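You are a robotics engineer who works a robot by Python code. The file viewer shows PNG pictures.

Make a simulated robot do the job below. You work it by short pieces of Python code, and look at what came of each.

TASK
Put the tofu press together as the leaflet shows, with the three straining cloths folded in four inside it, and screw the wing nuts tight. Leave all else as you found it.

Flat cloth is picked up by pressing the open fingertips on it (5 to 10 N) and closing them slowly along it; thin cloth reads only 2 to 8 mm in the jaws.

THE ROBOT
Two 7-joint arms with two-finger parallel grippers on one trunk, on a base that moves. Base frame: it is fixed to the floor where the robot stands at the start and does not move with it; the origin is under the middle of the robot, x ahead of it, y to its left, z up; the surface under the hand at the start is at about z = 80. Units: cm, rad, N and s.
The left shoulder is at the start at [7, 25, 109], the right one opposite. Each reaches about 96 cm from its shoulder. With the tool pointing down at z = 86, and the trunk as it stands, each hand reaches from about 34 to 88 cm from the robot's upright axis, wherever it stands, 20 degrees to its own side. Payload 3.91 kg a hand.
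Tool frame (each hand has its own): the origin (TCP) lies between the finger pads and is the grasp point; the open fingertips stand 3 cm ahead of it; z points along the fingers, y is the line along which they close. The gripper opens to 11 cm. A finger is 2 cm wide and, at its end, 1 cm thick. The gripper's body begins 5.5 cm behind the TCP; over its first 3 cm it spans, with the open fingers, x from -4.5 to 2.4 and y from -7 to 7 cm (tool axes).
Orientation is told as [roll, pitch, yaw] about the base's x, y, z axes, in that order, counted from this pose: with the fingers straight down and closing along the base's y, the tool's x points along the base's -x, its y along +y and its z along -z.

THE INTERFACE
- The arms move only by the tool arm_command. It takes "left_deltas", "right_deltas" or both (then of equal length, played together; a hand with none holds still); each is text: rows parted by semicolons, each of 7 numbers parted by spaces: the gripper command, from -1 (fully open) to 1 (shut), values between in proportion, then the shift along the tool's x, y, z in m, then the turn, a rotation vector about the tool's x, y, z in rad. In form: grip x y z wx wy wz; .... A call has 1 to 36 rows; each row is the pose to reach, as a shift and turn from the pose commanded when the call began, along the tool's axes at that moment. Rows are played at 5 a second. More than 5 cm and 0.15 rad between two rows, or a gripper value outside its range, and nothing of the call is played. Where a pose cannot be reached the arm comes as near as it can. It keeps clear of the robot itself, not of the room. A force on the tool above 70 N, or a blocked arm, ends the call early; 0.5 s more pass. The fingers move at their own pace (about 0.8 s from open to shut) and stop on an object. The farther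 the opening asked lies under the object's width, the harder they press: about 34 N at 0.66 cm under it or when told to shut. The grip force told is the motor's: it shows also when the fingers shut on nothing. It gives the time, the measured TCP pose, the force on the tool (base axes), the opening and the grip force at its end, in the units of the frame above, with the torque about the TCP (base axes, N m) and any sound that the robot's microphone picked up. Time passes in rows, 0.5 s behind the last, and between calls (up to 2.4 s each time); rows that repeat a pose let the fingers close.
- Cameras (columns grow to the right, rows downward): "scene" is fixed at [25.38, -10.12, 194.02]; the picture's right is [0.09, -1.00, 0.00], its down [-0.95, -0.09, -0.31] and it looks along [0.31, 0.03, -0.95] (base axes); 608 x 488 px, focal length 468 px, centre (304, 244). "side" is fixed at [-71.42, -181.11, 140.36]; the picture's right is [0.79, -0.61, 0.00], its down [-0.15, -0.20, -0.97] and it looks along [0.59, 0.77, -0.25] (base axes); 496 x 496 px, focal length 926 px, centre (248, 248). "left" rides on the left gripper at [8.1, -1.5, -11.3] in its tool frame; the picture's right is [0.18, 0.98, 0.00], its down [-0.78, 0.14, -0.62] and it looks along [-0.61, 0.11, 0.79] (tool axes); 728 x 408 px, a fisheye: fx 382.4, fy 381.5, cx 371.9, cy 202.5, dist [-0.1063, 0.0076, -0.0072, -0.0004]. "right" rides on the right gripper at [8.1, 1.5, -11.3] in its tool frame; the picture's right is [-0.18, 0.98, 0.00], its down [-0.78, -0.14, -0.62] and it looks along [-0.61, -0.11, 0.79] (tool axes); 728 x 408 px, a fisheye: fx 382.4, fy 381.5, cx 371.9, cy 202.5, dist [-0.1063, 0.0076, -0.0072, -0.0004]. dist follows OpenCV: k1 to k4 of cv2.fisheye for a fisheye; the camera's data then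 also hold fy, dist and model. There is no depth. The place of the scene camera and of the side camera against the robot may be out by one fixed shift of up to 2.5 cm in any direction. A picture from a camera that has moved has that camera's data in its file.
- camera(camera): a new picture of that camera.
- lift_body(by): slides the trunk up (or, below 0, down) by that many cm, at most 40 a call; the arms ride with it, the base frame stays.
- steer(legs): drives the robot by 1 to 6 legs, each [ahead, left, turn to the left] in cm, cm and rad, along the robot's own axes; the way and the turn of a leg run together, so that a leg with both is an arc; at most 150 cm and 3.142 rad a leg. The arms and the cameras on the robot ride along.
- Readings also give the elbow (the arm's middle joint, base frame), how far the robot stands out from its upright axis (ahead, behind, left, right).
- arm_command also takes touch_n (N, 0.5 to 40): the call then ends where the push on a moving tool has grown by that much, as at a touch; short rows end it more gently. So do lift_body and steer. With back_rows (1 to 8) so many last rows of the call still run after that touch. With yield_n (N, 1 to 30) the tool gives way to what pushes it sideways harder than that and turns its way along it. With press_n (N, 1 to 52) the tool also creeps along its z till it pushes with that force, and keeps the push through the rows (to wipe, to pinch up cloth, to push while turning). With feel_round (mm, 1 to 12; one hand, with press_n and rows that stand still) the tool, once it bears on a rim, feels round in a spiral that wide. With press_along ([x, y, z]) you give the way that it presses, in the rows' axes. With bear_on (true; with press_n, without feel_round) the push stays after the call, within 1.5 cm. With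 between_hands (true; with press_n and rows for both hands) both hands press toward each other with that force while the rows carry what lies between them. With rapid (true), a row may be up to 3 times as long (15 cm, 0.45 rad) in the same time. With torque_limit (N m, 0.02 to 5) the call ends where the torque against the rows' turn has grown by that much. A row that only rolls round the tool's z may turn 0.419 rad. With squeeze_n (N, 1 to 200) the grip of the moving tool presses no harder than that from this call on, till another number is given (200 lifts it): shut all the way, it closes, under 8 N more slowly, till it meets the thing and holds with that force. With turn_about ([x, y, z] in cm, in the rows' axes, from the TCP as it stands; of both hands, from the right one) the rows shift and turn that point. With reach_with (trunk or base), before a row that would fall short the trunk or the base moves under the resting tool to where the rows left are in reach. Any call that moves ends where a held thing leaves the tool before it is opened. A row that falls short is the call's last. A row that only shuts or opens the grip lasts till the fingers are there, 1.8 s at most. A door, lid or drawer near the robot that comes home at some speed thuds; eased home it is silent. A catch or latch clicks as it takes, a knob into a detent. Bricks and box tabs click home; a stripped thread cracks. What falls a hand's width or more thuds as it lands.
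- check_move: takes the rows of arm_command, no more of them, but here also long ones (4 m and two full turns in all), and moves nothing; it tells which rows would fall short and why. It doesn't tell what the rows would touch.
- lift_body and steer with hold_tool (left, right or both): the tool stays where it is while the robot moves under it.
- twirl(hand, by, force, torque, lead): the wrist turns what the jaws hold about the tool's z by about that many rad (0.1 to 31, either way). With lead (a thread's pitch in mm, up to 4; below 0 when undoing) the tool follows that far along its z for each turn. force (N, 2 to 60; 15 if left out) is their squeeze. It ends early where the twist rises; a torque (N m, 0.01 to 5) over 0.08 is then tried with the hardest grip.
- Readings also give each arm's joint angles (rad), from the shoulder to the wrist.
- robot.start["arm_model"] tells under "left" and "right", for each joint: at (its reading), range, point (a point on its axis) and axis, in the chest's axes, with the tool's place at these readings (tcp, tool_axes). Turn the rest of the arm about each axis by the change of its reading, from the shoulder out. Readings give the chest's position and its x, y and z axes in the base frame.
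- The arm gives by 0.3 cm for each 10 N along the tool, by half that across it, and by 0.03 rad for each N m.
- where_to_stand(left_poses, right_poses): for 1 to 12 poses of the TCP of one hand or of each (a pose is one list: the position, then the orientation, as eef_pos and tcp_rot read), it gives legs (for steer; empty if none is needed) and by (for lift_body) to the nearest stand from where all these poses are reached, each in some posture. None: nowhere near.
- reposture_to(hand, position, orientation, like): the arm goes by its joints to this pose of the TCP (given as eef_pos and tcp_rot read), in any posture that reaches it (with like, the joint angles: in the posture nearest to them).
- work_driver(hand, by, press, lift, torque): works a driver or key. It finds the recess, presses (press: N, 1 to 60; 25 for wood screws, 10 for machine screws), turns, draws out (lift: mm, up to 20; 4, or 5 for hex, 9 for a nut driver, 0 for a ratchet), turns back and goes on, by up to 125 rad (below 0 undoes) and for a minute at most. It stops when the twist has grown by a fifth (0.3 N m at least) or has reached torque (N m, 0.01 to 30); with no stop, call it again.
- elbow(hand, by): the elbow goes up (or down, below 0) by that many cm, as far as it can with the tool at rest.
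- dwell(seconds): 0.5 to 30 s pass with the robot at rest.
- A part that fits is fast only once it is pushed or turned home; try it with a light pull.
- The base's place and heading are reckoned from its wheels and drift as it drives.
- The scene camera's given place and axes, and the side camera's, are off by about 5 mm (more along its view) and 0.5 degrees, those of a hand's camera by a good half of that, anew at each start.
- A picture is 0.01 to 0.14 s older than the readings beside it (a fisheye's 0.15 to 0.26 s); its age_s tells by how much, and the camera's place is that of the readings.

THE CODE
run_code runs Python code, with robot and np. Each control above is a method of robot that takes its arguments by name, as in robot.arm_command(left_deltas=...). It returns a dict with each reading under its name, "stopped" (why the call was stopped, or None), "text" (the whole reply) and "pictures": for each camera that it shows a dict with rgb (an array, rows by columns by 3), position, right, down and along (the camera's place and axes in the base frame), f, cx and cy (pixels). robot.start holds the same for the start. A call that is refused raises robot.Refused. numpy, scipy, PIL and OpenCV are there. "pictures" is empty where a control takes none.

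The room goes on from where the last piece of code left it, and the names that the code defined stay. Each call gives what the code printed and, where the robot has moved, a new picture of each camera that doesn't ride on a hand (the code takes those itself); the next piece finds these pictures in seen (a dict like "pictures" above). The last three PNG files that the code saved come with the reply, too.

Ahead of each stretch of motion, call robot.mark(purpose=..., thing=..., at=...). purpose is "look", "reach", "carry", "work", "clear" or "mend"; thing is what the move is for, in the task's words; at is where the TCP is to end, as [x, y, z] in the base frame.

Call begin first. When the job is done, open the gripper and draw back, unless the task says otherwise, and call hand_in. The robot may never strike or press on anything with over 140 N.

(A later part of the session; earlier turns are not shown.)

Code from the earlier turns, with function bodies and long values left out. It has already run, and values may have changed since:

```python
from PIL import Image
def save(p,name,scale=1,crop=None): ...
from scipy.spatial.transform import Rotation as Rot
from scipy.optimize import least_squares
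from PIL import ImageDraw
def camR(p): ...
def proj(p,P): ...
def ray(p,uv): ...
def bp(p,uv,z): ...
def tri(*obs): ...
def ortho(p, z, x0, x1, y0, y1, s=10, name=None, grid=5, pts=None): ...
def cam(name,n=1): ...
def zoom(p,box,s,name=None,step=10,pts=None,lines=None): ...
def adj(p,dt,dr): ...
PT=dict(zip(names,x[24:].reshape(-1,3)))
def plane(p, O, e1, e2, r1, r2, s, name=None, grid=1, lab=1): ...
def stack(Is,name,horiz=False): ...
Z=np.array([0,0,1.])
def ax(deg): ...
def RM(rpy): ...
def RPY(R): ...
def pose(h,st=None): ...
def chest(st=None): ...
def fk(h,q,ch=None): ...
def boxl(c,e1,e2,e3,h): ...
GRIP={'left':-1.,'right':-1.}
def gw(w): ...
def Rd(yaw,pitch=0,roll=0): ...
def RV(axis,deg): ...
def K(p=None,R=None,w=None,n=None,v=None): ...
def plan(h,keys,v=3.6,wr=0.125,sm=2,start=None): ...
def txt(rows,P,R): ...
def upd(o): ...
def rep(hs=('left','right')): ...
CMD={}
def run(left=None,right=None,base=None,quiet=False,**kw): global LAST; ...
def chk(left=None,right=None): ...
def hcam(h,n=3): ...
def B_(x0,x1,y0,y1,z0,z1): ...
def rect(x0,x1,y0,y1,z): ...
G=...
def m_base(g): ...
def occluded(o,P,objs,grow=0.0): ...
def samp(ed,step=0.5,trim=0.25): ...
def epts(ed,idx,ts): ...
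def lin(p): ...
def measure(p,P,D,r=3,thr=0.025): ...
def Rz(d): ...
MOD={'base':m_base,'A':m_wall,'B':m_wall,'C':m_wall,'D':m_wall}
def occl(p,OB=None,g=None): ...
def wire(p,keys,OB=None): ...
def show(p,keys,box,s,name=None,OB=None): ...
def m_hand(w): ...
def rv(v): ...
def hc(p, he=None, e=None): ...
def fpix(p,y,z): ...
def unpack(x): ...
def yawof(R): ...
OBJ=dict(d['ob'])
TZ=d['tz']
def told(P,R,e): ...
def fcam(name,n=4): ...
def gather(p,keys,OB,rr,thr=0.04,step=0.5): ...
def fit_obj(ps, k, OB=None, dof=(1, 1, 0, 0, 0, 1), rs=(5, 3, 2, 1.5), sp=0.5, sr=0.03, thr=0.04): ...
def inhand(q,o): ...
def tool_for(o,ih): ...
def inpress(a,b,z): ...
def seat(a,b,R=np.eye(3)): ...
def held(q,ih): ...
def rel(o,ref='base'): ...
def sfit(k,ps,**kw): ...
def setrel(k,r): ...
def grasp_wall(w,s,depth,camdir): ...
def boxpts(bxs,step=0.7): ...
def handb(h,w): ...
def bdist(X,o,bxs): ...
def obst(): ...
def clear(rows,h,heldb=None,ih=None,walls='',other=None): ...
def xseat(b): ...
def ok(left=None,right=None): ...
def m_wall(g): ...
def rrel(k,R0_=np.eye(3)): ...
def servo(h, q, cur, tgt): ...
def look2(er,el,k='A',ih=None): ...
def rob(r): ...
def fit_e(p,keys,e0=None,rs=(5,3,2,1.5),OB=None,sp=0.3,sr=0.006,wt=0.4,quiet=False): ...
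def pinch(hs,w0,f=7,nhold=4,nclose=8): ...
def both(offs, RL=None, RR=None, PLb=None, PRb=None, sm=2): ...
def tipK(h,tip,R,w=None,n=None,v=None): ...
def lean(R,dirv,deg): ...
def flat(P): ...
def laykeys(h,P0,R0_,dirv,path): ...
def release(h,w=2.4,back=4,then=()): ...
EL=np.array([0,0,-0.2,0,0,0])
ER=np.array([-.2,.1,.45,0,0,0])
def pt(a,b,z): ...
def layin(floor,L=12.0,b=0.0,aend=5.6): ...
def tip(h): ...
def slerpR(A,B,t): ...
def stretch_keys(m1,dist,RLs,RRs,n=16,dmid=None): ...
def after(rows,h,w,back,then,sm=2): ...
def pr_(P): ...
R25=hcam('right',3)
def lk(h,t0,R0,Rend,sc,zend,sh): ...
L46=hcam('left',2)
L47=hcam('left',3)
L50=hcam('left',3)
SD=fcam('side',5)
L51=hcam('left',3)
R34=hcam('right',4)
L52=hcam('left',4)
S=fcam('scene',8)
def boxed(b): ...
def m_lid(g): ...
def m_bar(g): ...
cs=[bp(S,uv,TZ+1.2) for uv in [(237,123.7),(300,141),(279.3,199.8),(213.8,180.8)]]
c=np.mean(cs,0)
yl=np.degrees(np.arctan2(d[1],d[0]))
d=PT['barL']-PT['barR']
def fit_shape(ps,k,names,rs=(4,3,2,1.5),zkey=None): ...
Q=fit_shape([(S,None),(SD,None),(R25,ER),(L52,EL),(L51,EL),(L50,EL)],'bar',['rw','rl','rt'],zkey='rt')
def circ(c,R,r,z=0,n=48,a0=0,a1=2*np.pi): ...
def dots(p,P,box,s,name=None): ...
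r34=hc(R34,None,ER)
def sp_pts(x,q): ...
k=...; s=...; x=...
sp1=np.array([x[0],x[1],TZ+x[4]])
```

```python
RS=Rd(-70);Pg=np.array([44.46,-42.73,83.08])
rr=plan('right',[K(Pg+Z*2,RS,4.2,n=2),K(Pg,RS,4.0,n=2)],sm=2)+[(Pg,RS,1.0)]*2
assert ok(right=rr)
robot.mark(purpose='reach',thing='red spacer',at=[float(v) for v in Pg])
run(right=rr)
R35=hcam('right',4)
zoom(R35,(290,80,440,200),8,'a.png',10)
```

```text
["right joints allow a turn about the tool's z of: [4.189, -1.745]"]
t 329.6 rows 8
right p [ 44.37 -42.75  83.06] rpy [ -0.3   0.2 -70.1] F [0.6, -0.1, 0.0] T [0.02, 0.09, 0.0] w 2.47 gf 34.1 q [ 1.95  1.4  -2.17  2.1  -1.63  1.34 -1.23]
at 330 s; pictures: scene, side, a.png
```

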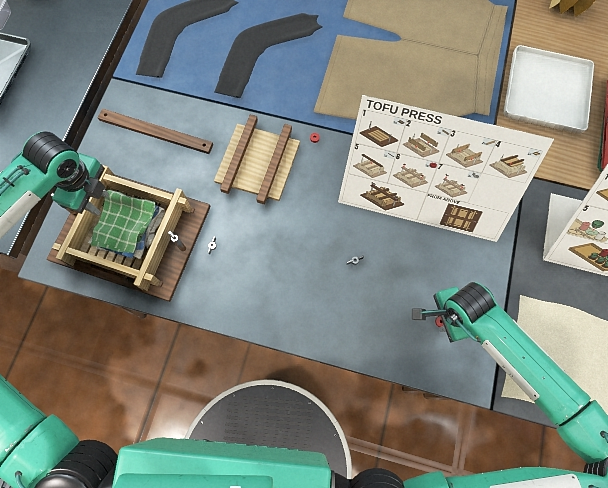

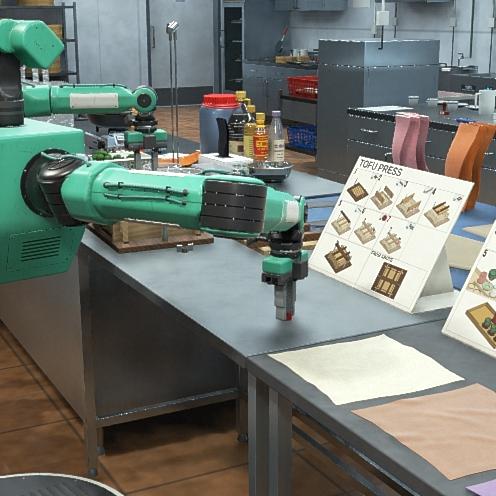

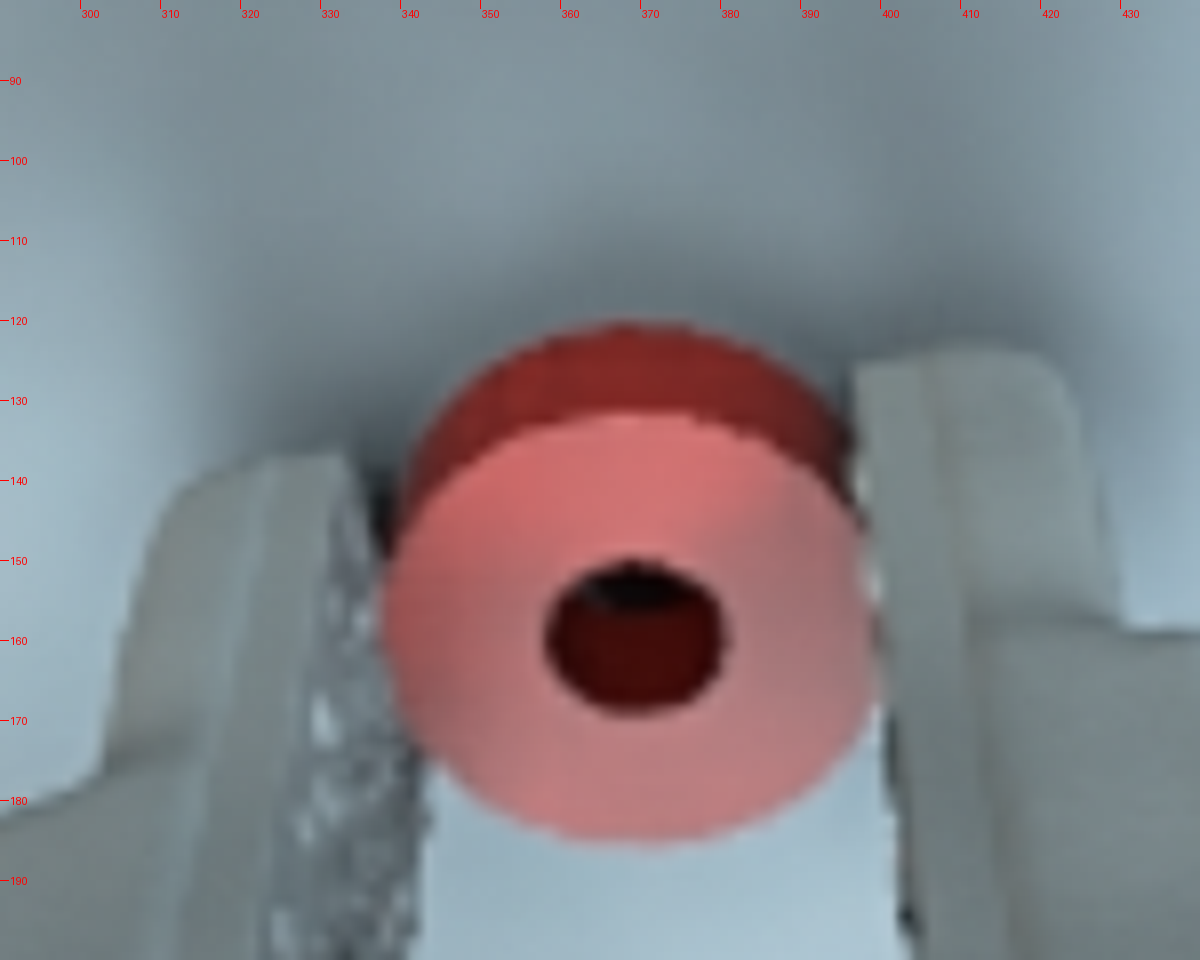

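```python
cl,Rl=OBJ['lid'];gl=cl+Rl@np.array([0,G['lo'],0]);RLid=Rd(yawof(Rl));print(gl)
P,R=pose('right')
rr=plan('right',[K(P+Z*5,n=2.5),K([40,-28,97],Rd(-55),n=6),K([37,-15,100],Rd(-40),n=5)])
ll=plan('left',[K([gl[0]-18,gl[1],100.0],RLid,5.5,n=13.5)])
clear(ll,'left',walls='ABCD',other=rr);assert ok(ll,rr)
robot.mark(purpose='reach',thing='lid',at=[float(gl[0]),float(gl[1]),100.0])
run(left=ll,right=rr)
o=robot.steer(legs=[[18,0,0]]);upd(o);print(o['text'])
L53=hcam('left',4);R36=hcam('right',4);S=fcam('scene',4)
Image.fromarray(np.asarray(L53['rgb']).astype(np.uint8)).resize((1456,816),Image.BICUBIC).save('a.png')
Image.fromarray(np.asarray(R36['rgb']).astype(np.uint8)).resize((1456,816),Image.BICUBIC).save('b.png')
```

```text
[84.72 11.66 81.61]
{'hand-posts': (4.4, 7)}
["left joints allow a turn about the tool's z of: [3.665, -2.618]", "right joints allow a turn about the tool's z of: [4.363, -2.094]"]
t 333.3 rows 16
left p [ 66.71  11.67 100.12] rpy [ -0.1  -0.1 -12.3] F [0.2, 0.0, -0.4] T [0.01, 0.06, 0.02] w 5.38 gf 0.2 q [ 1.99  0.41 -1.96  1.4   1.99 -1.44  0.67]
right p [ 36.85 -14.99  99.83] rpy [ -0.2  -0.5 -40. ] F [0.6, -0.2, 0.0] T [0.03, 0.08, 0.0] w 2.47 gf 34.7 q [ 2.14  0.76 -1.82  2.37 -1.19  1.41 -0.92]
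time: 335.5
left_eef_pos: [84.53, 11.55, 100.16]
left_tcp_rot: [-0.002, -0.002, -0.22]
left_force: [0.1, -0.1, -0.2]
left_torque: [0.03, 0.04, 0.02]
left_width: 5.38
left_grip_force: 0.0
left_joint angles: [1.991, 0.407, -1.96, 1.398, 1.988, -1.435, 0.67]
left_elbow: [59.49, 39.11, 123.49]
right_eef_pos: [54.65, -15.0, 99.86]
right_tcp_rot: [-0.003, -0.009, -0.7]
right_force: [0.3, -0.1, -0.1]
right_torque: [0.01, 0.04, 0.0]
right_width: 2.47
right_grip_force: 34.2
right_joint angles: [2.135, 0.763, -1.817, 2.374, -1.185, 1.407, -0.916]
right_elbow: [50.6, -51.2, 124.7]
trunk travel left (down, up): [-52.4, 41.6]
robot x, y, heading: [17.9, 0.03, 0.0]
stands out: [72.0, 29.0, 48.0, 59.0]
chest position: [18.25, 0.01, 108.83]
chest axes: [[1.0, -0.0022, -0.0037], [0.0022, 1.0, 0.0003], [0.0037, -0.0003, 1.0]]
at 336 s; pictures: scene, side, a.png, b.png
```

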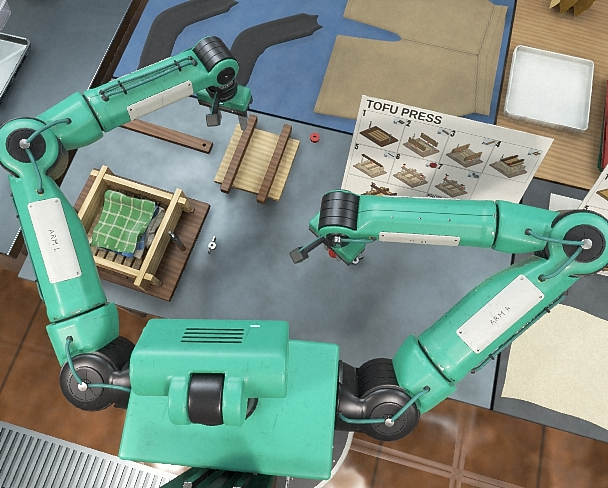

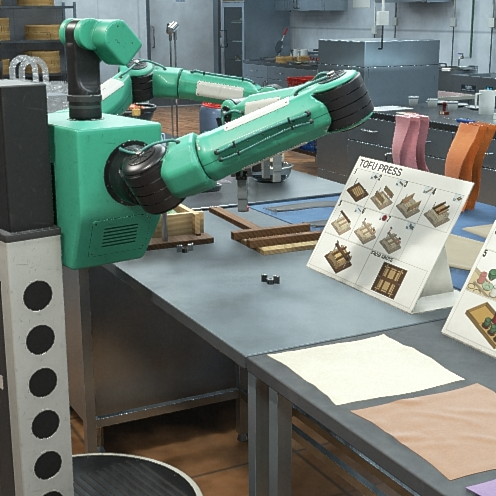

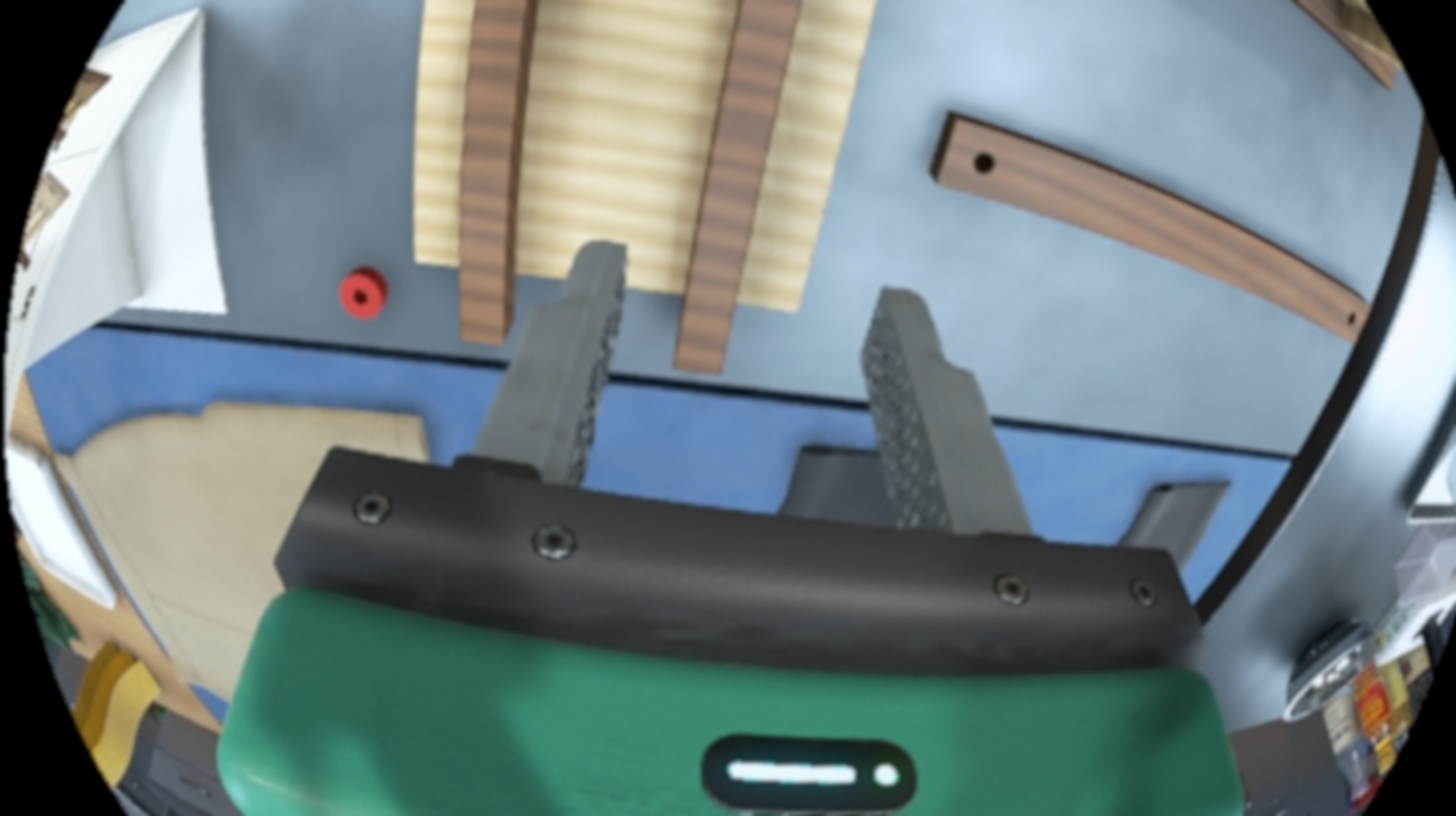

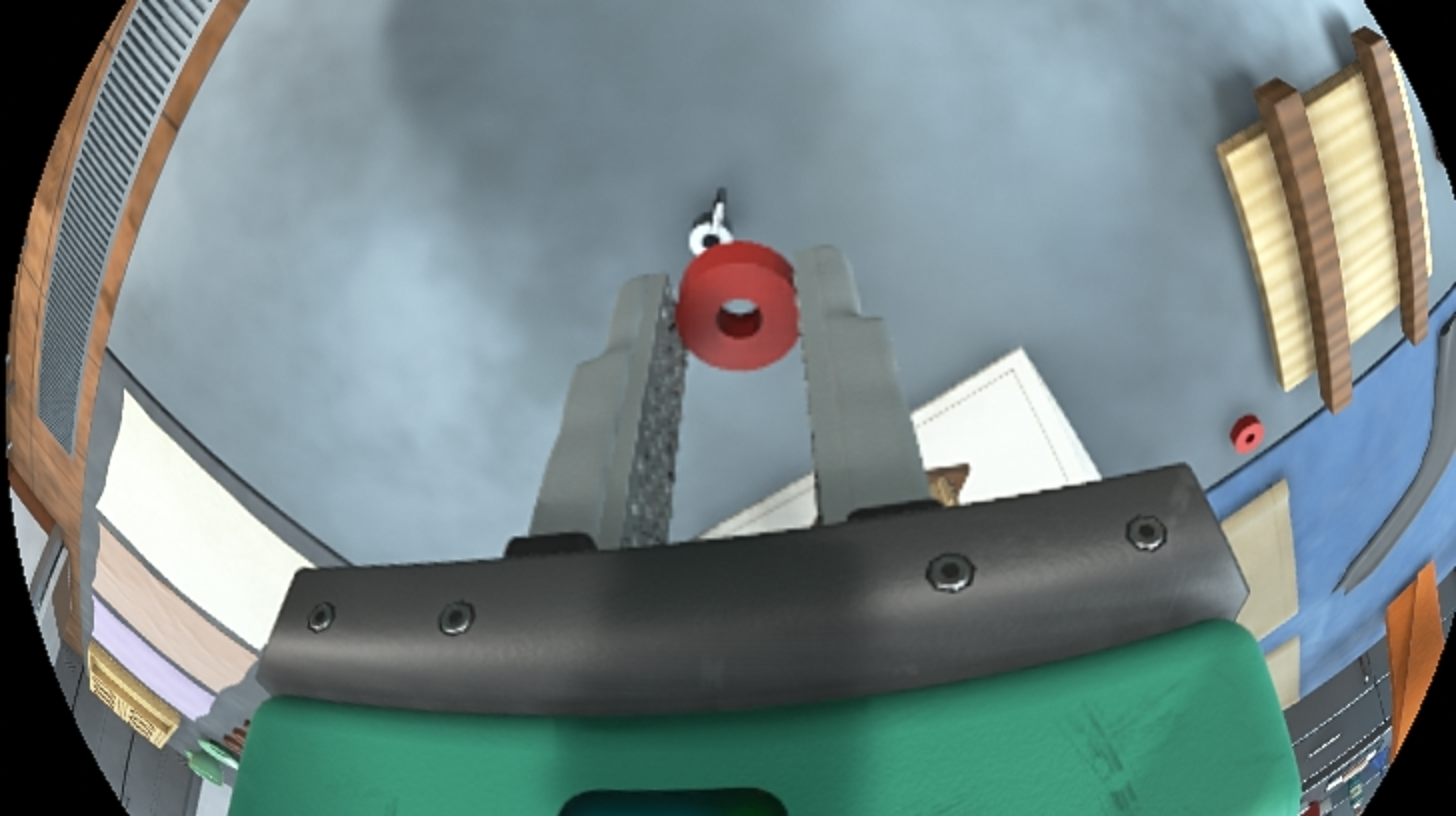

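```python
CMD['left']=(*pose('left'),GRIP['left']);CMD['right']=(*pose('right'),GRIP['right'])
EL0,ER0=EL.copy(),ER.copy();print(EL0,ER0)
eL=fit_e(L53,['lid','bar'],EL,rs=(7,5,3,2,1.5),sp=0.5)
eR=fit_e(R36,['lid'],ER,rs=(7,5,3,2,1.5),sp=0.5,sr=0.003)
show(hc(L53,None,eL),['lid','bar'],(150,0,720,220),2.5,'a.png')
show(hc(R36,None,eR),['lid'],(580,0,728,240),4,'b.png')
```

```text
[ 0.   0.  -0.2  0.   0.   0. ] [-0.2   0.1   0.45  0.    0.    0.  ]
e [ 0.38  0.03 -0.37] [ 0.32 -0.19  0.11] n 453 med px 0.23
e [ 0.32 -0.02  0.02] [-0.07 -0.05 -0.02] n 262 med px 0.27
at 336 s; pictures: a.png, b.png
```

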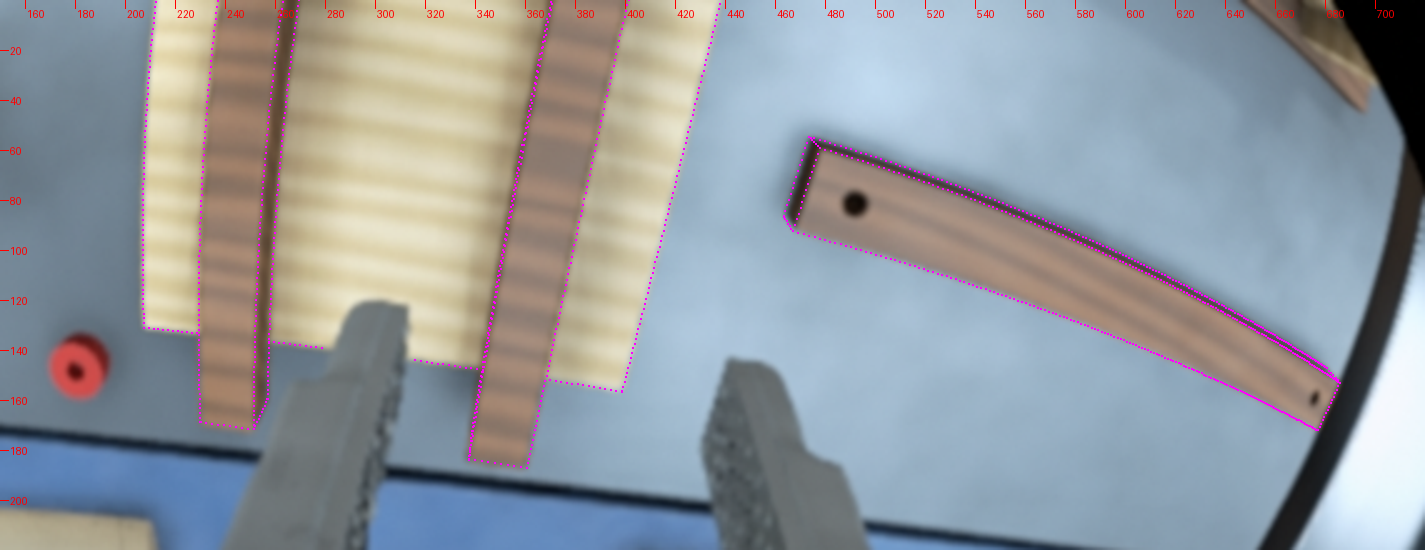

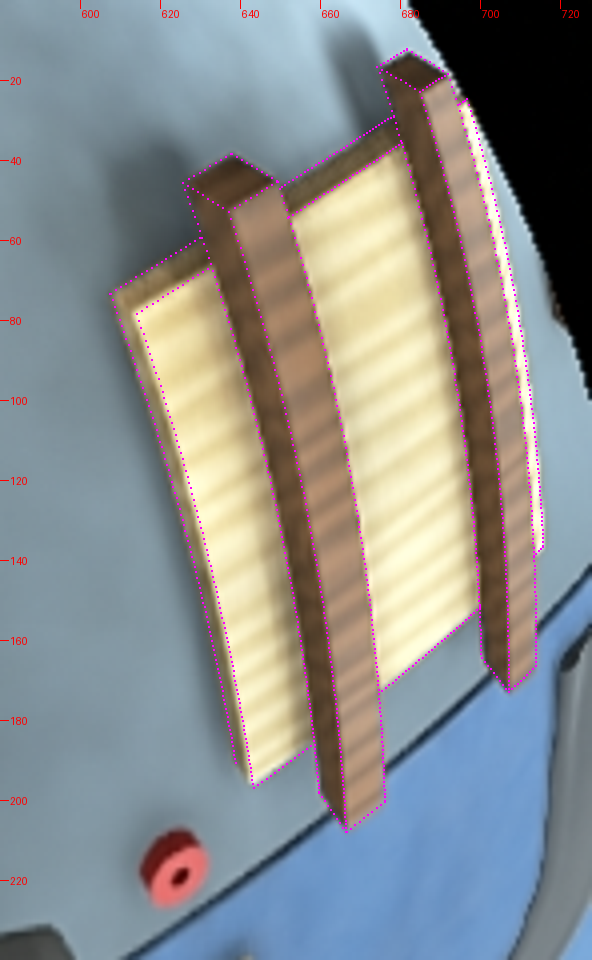

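```python
EL=np.array([0.38,0.03,-0.3,0,0,0]);ER=np.array([0.25,0.03,0.3,0,0,0])
Pg,Rg=told(gl+Z*3.1,RLid,np.array([0.38,0.03,-0.3,*(eL[3:]*np.array([.6,.6,1]))]));print(Pg)
ll=plan('left',[K(Pg+Z*3.5,Rg,4.6,v=3.6),K(Pg,Rg,4.2,n=2.5)],sm=2)+[(Pg,Rg,1.0)]*2
assert ok(ll)
robot.mark(purpose='reach',thing='lid',at=[float(v) for v in Pg])
run(left=ll)
L54=hcam('left',4);e54=fit_e(L54,['lid','bar'],EL,rs=(5,3,2,1.5));q=hc(L54,None,e54);ih0=inhand(q,OBJ['lid']);print(ih0[0],np.degrees(Rot.from_matrix(ih0[1]@np.diag([-1,1,-1])).as_rotvec()))
show(q,['lid','bar'],(0,0,728,300),2,'a.png')
```

```text
[84.34 11.63 85.01]
["left joints allow a turn about the tool's z of: [3.665, -2.443]"]
t 338.5 rows 10
left p [84.37 11.65 85.02] rpy [ -0.2   0.3 -12.6] F [0.6, 1.2, 0.1] T [-0.04, 0.09, 0.0] w 2.16 gf 34.0 q [ 1.8   0.4  -2.05  1.43  1.85 -1.22  0.72]
e [ 0.19 -0.   -0.19] [ 0.21 -0.06 -0.03] n 222 med px 0.19
[-0.18 -4.96  3.22] [-0.01 -0.28 -0.2 ]
at 339 s; pictures: scene, side, a.png
```

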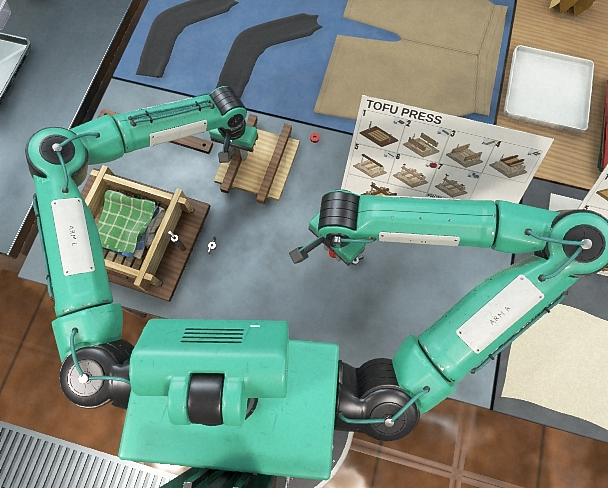

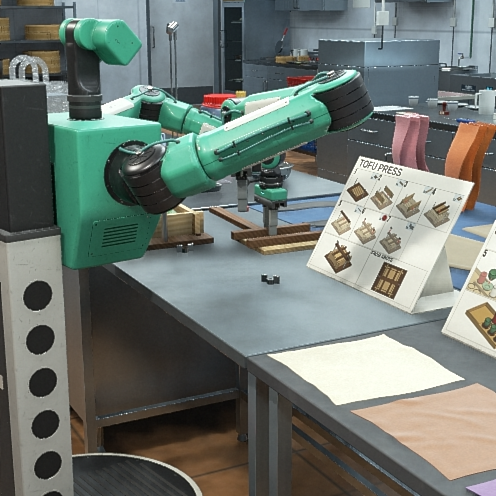

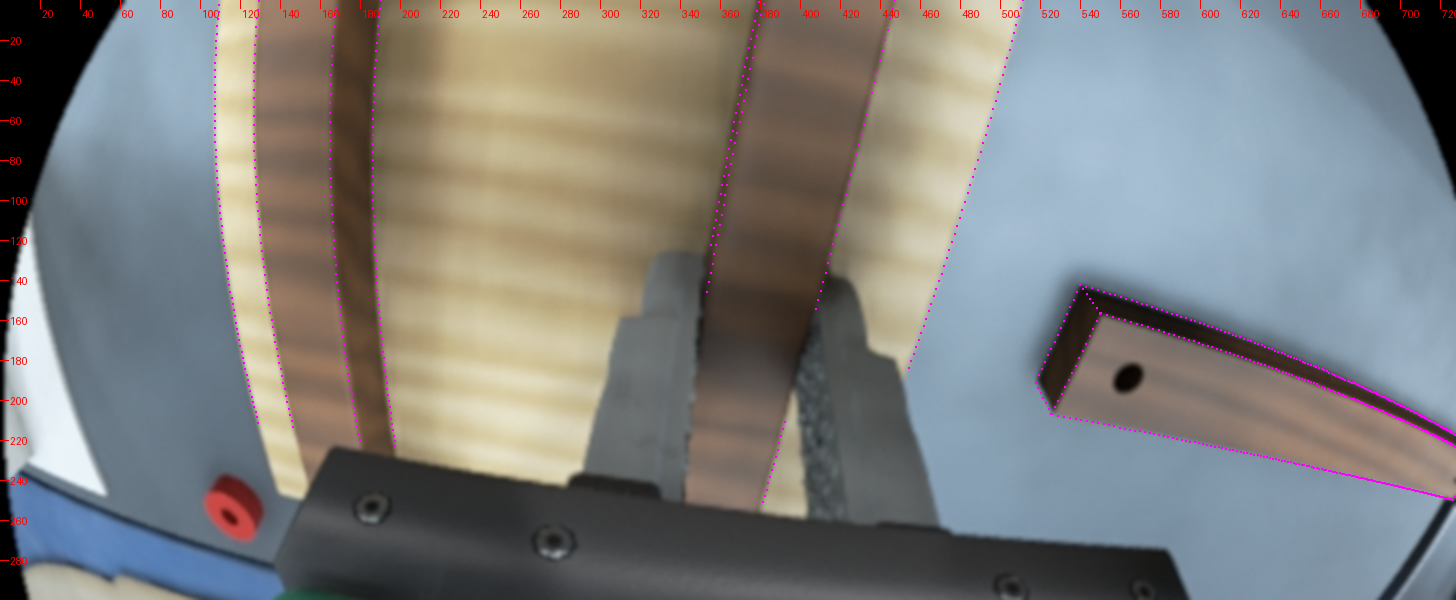

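```python
P,R=pose('left')
ll=plan('left',[K(P+Z*4,v=1.5)],sm=2)
robot.mark(purpose='carry',thing='lid',at=[float(v) for v in inpress(0,5,9.2)])
run(left=ll)
L55=hcam('left',4);S=fcam('scene',4);SD=fcam('side',4);R37=hcam('right',4)
e55=fit_e(L55,['bar'],e54,sp=0.1,sr=0.002);q=hc(L55,None,e55)
OBJ['lid']=held(q,ih0)
sfit('lid',[q,S,SD,hc(R37,None,eR)],dof=(1,1,1,1,1,1),rs=(7,5,3,2,1.5))
ih1=inhand(q,OBJ['lid']);print(ih1[0],np.degrees(Rot.from_matrix(ih1[1]@np.diag([-1,1,-1])).as_rotvec()))
show(q,['lid','bar'],(0,0,728,300),2,'a.png');show(hc(R37,None,eR),['lid'],(580,0,728,240),4,'b.png')
```

```text
["left joints allow a turn about the tool's z of: [3.665, -2.443]"]
t 340.0 rows 5
left p [84.33 11.54 88.99] rpy [  0.    0.2 -12.7] F [0.2, 0.1, -3.6] T [0.18, 0.02, 0.01] w 2.16 gf 34.3 q [ 1.85  0.4  -2.03  1.44  1.89 -1.27  0.71]
e [ 0.15 -0.04 -0.18] [ 0.22 -0.06 -0.03] n 157 med px 0.12
lid moved (own axes) [ 0.04 -0.   -0.01] [-0.16  0.2   0.  ] -> [83.6   6.63 85.57] -12.55 n 1124 med px 0.35
[-0.22 -4.96  3.22] [ 0.15 -0.08 -0.2 ]
at 340 s; pictures: scene, side, a.png, b.png
```

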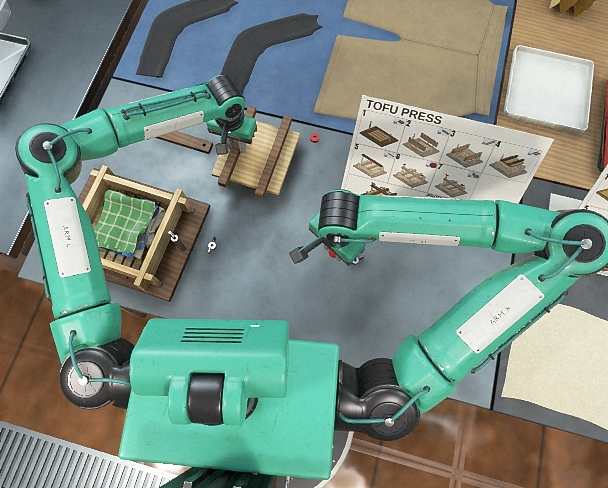

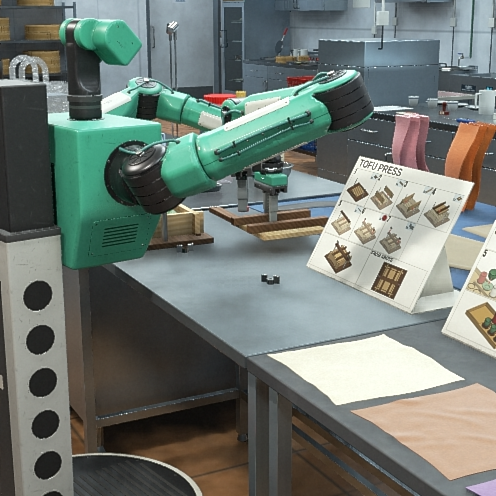

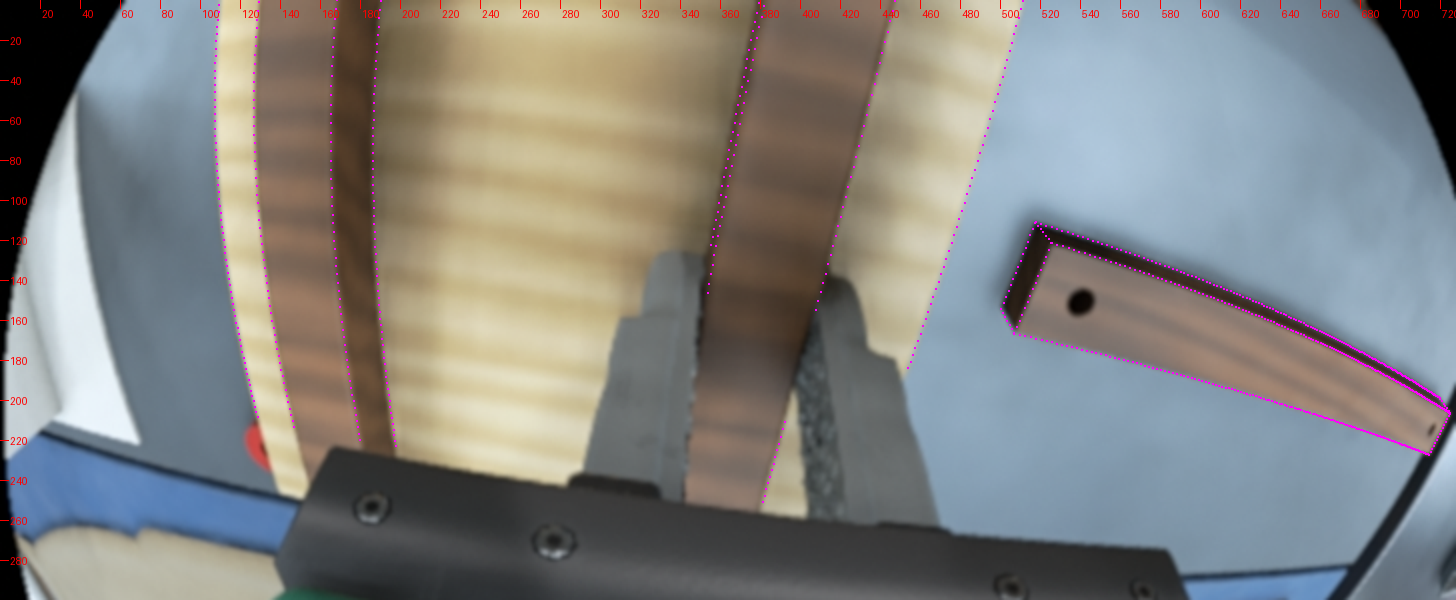

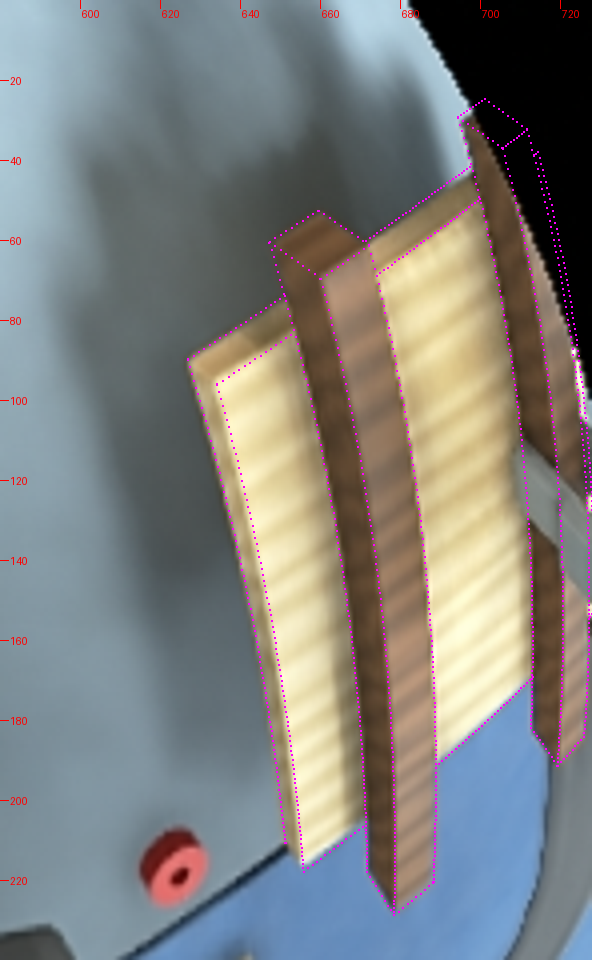

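```python
for k in 'ABCD': print(k,rel(OBJ[k])[0],yawof(OBJ[k][1]))
mc=np.mean([rel(OBJ[k])[0] for k in 'ABCD'],0);print(mc)
Rb=OBJ['base'][1];ih=ih1;EL=np.array([0.3,0.0,-0.2,0,0,0])
def lidK(a,b,z,n=None,v=None,ih=ih): 
    return K(*told(*tool_for((inpress(a,b,z),Rb),ih),EL),n=n,v=v)
print(pr_(OBJ['lid'][0]))
ll=plan('left',[lidK(28.5,-20,8.0,n=2.5),lidK(25,-9,9.6,v=3),lidK(17,-1.5,9.6,v=3),lidK(3,0,9.4,v=3),lidK(0,0,8.4,n=2.5)],sm=3)
RW_=Rd(-13.4)
rr=plan('right',[K(n=3),K(inpress(1.5,-31,17.5),RW_,n=10)])
clear(ll,'left',m_lid(G)[0],ih,walls='ABCD',other=rr);print(len(ll));assert ok(ll,rr)
run(left=ll,right=rr)
L56=hcam('left',4);S=fcam('scene',6);SD=fcam('side',4);R38=hcam('right',4)
stack([Image.fromarray(np.asarray(p['rgb']).astype(np.uint8)).resize((1092,612),Image.BICUBIC) for p in (L56,R38)],'a.png')
zoom(S,(40,150,220,310),5,'b.png',0)
```

```text
A [ -0.   -10.13   3.  ] -103.36234775862562
B [10.18 -0.    3.  ] -13.362347758625603
C [-0.   10.18  3.  ] -103.36234775862562
D [-10.15   0.04   2.98] -13.255222858427969
[0.01 0.02 2.99]
[ 29.5  -24.08   3.38]
{'hand-B': (3.9, 13), 'hand-C': (4.6, 20), 'held-posts': (4.1, 13), 'held-A': (1.3, 20), 'held-B': (1.4, 19), 'held-C': (1.3, 20), 'held-D': (1.3, 20), 'held-table': (4.5, 0)}
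21
["left joints allow a turn about the tool's z of: [3.491, -2.443]", "right joints allow a turn about the tool's z of: [5.061, -1.92]"]
t 345.2 rows 21
left p [61.02 41.75 93.82] rpy [  0.   -0.1 -13.3] F [0.4, -0.1, -4.1] T [0.21, 0.05, 0.02] w 2.16 gf 34.0 q [ 2.2   1.43 -2.12  2.17  1.68 -1.58  0.48]
right p [54.76  6.34 99.6 ] rpy [  0.2  -0.1 -13.4] F [0.7, 0.0, 0.2] T [0.0, 0.09, 0.0] w 2.47 gf 34.0 q [ 2.02  0.17 -1.68  2.03 -1.18  1.35 -1.11]
at 345 s; pictures: scene, side, a.png, b.png
```

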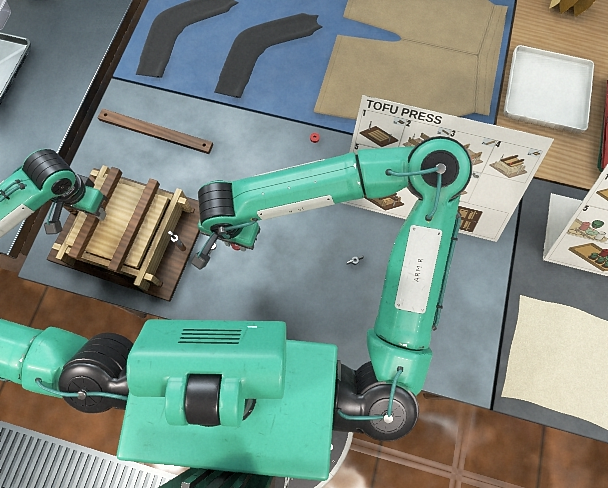

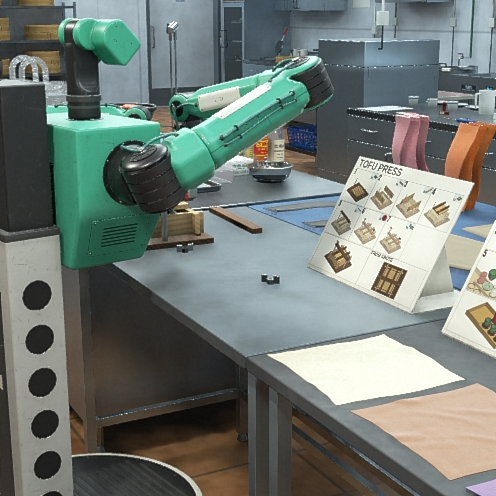

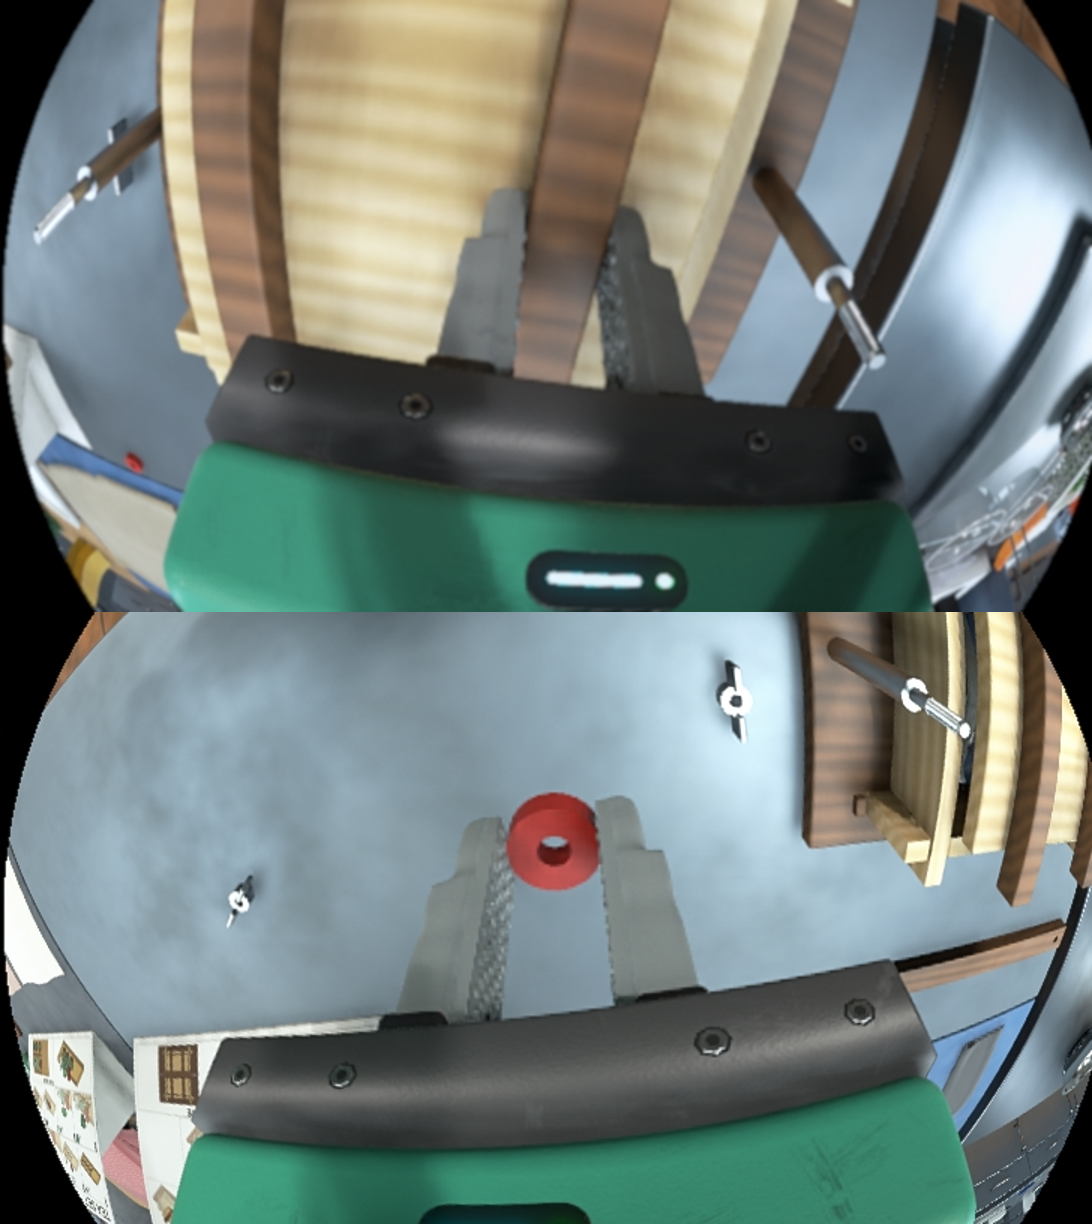

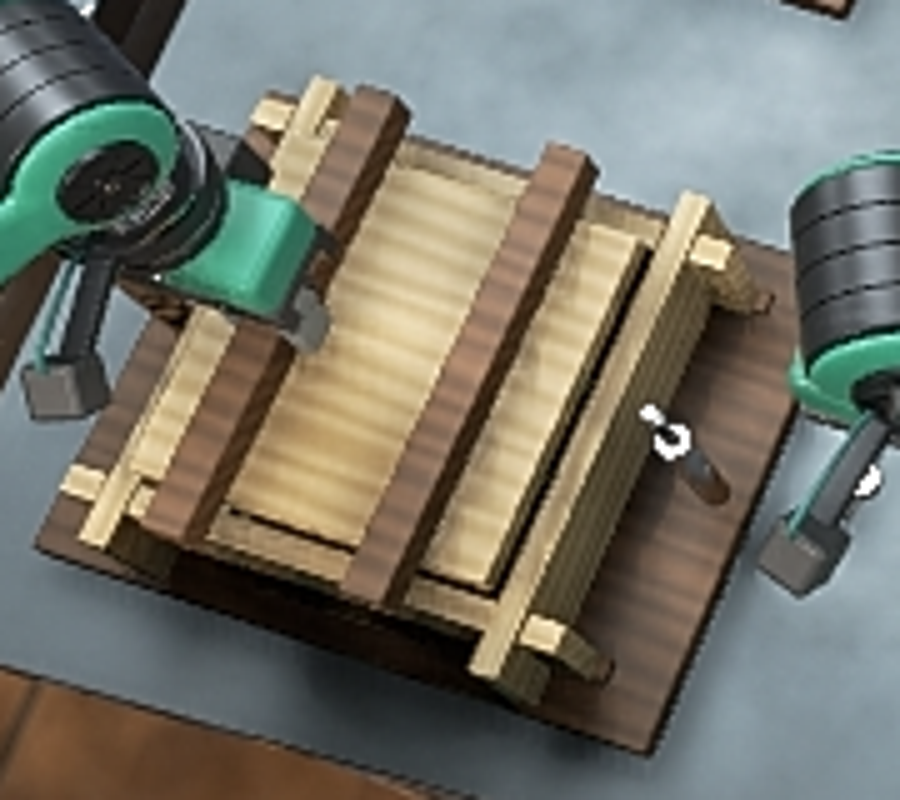

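```python
OBJ['lid']=held(hc(L56,None,EL),ih)
eR38=fit_e(R38,['base','A','B','C','D'],ER,rs=(6,4,3,2,1.5));r38=hc(R38,None,eR38)
eL56=fit_e(L56,['base','A','B','C','D'],EL,rs=(6,4,3,2,1.5));l56=hc(L56,None,eL56)
print('by left hand',rel(held(l56,ih))[0])
sfit('lid',[S,r38,SD],dof=(1,1,1,1,1,1),rs=(4,3,2,1.5))
o=rel(OBJ['lid']);print(o[0],np.degrees(Rot.from_matrix(o[1]).as_rotvec()))
show(S,['lid','A','B','C','D'],(40,150,220,310),6,'a.png');show(r38,['lid','A','B','D','base'],(520,0,728,220),5,'b.png');show(l56,['lid','A','B','C','D','base'],(0,0,728,300),2,'c.png')
```

```text
e [0.1  0.08 0.21] [-0.13  0.01  0.08] n 179 med px 0.24
e [ 0.21 -0.26  0.34] [ 0.16 -0.01  0.06] n 103 med px 0.13
by left hand [-0.08 -0.29  8.74]
lid moved (own axes) [-0.05 -0.07  0.13] [ 1.29 -0.58 -0.18] -> [60.34 36.81 90.53] -13.28 n 622 med px 0.28
[-0.11 -0.1   8.34] [ 1.14 -0.77  0.09]
at 345 s; pictures: a.png, b.png, c.png
```

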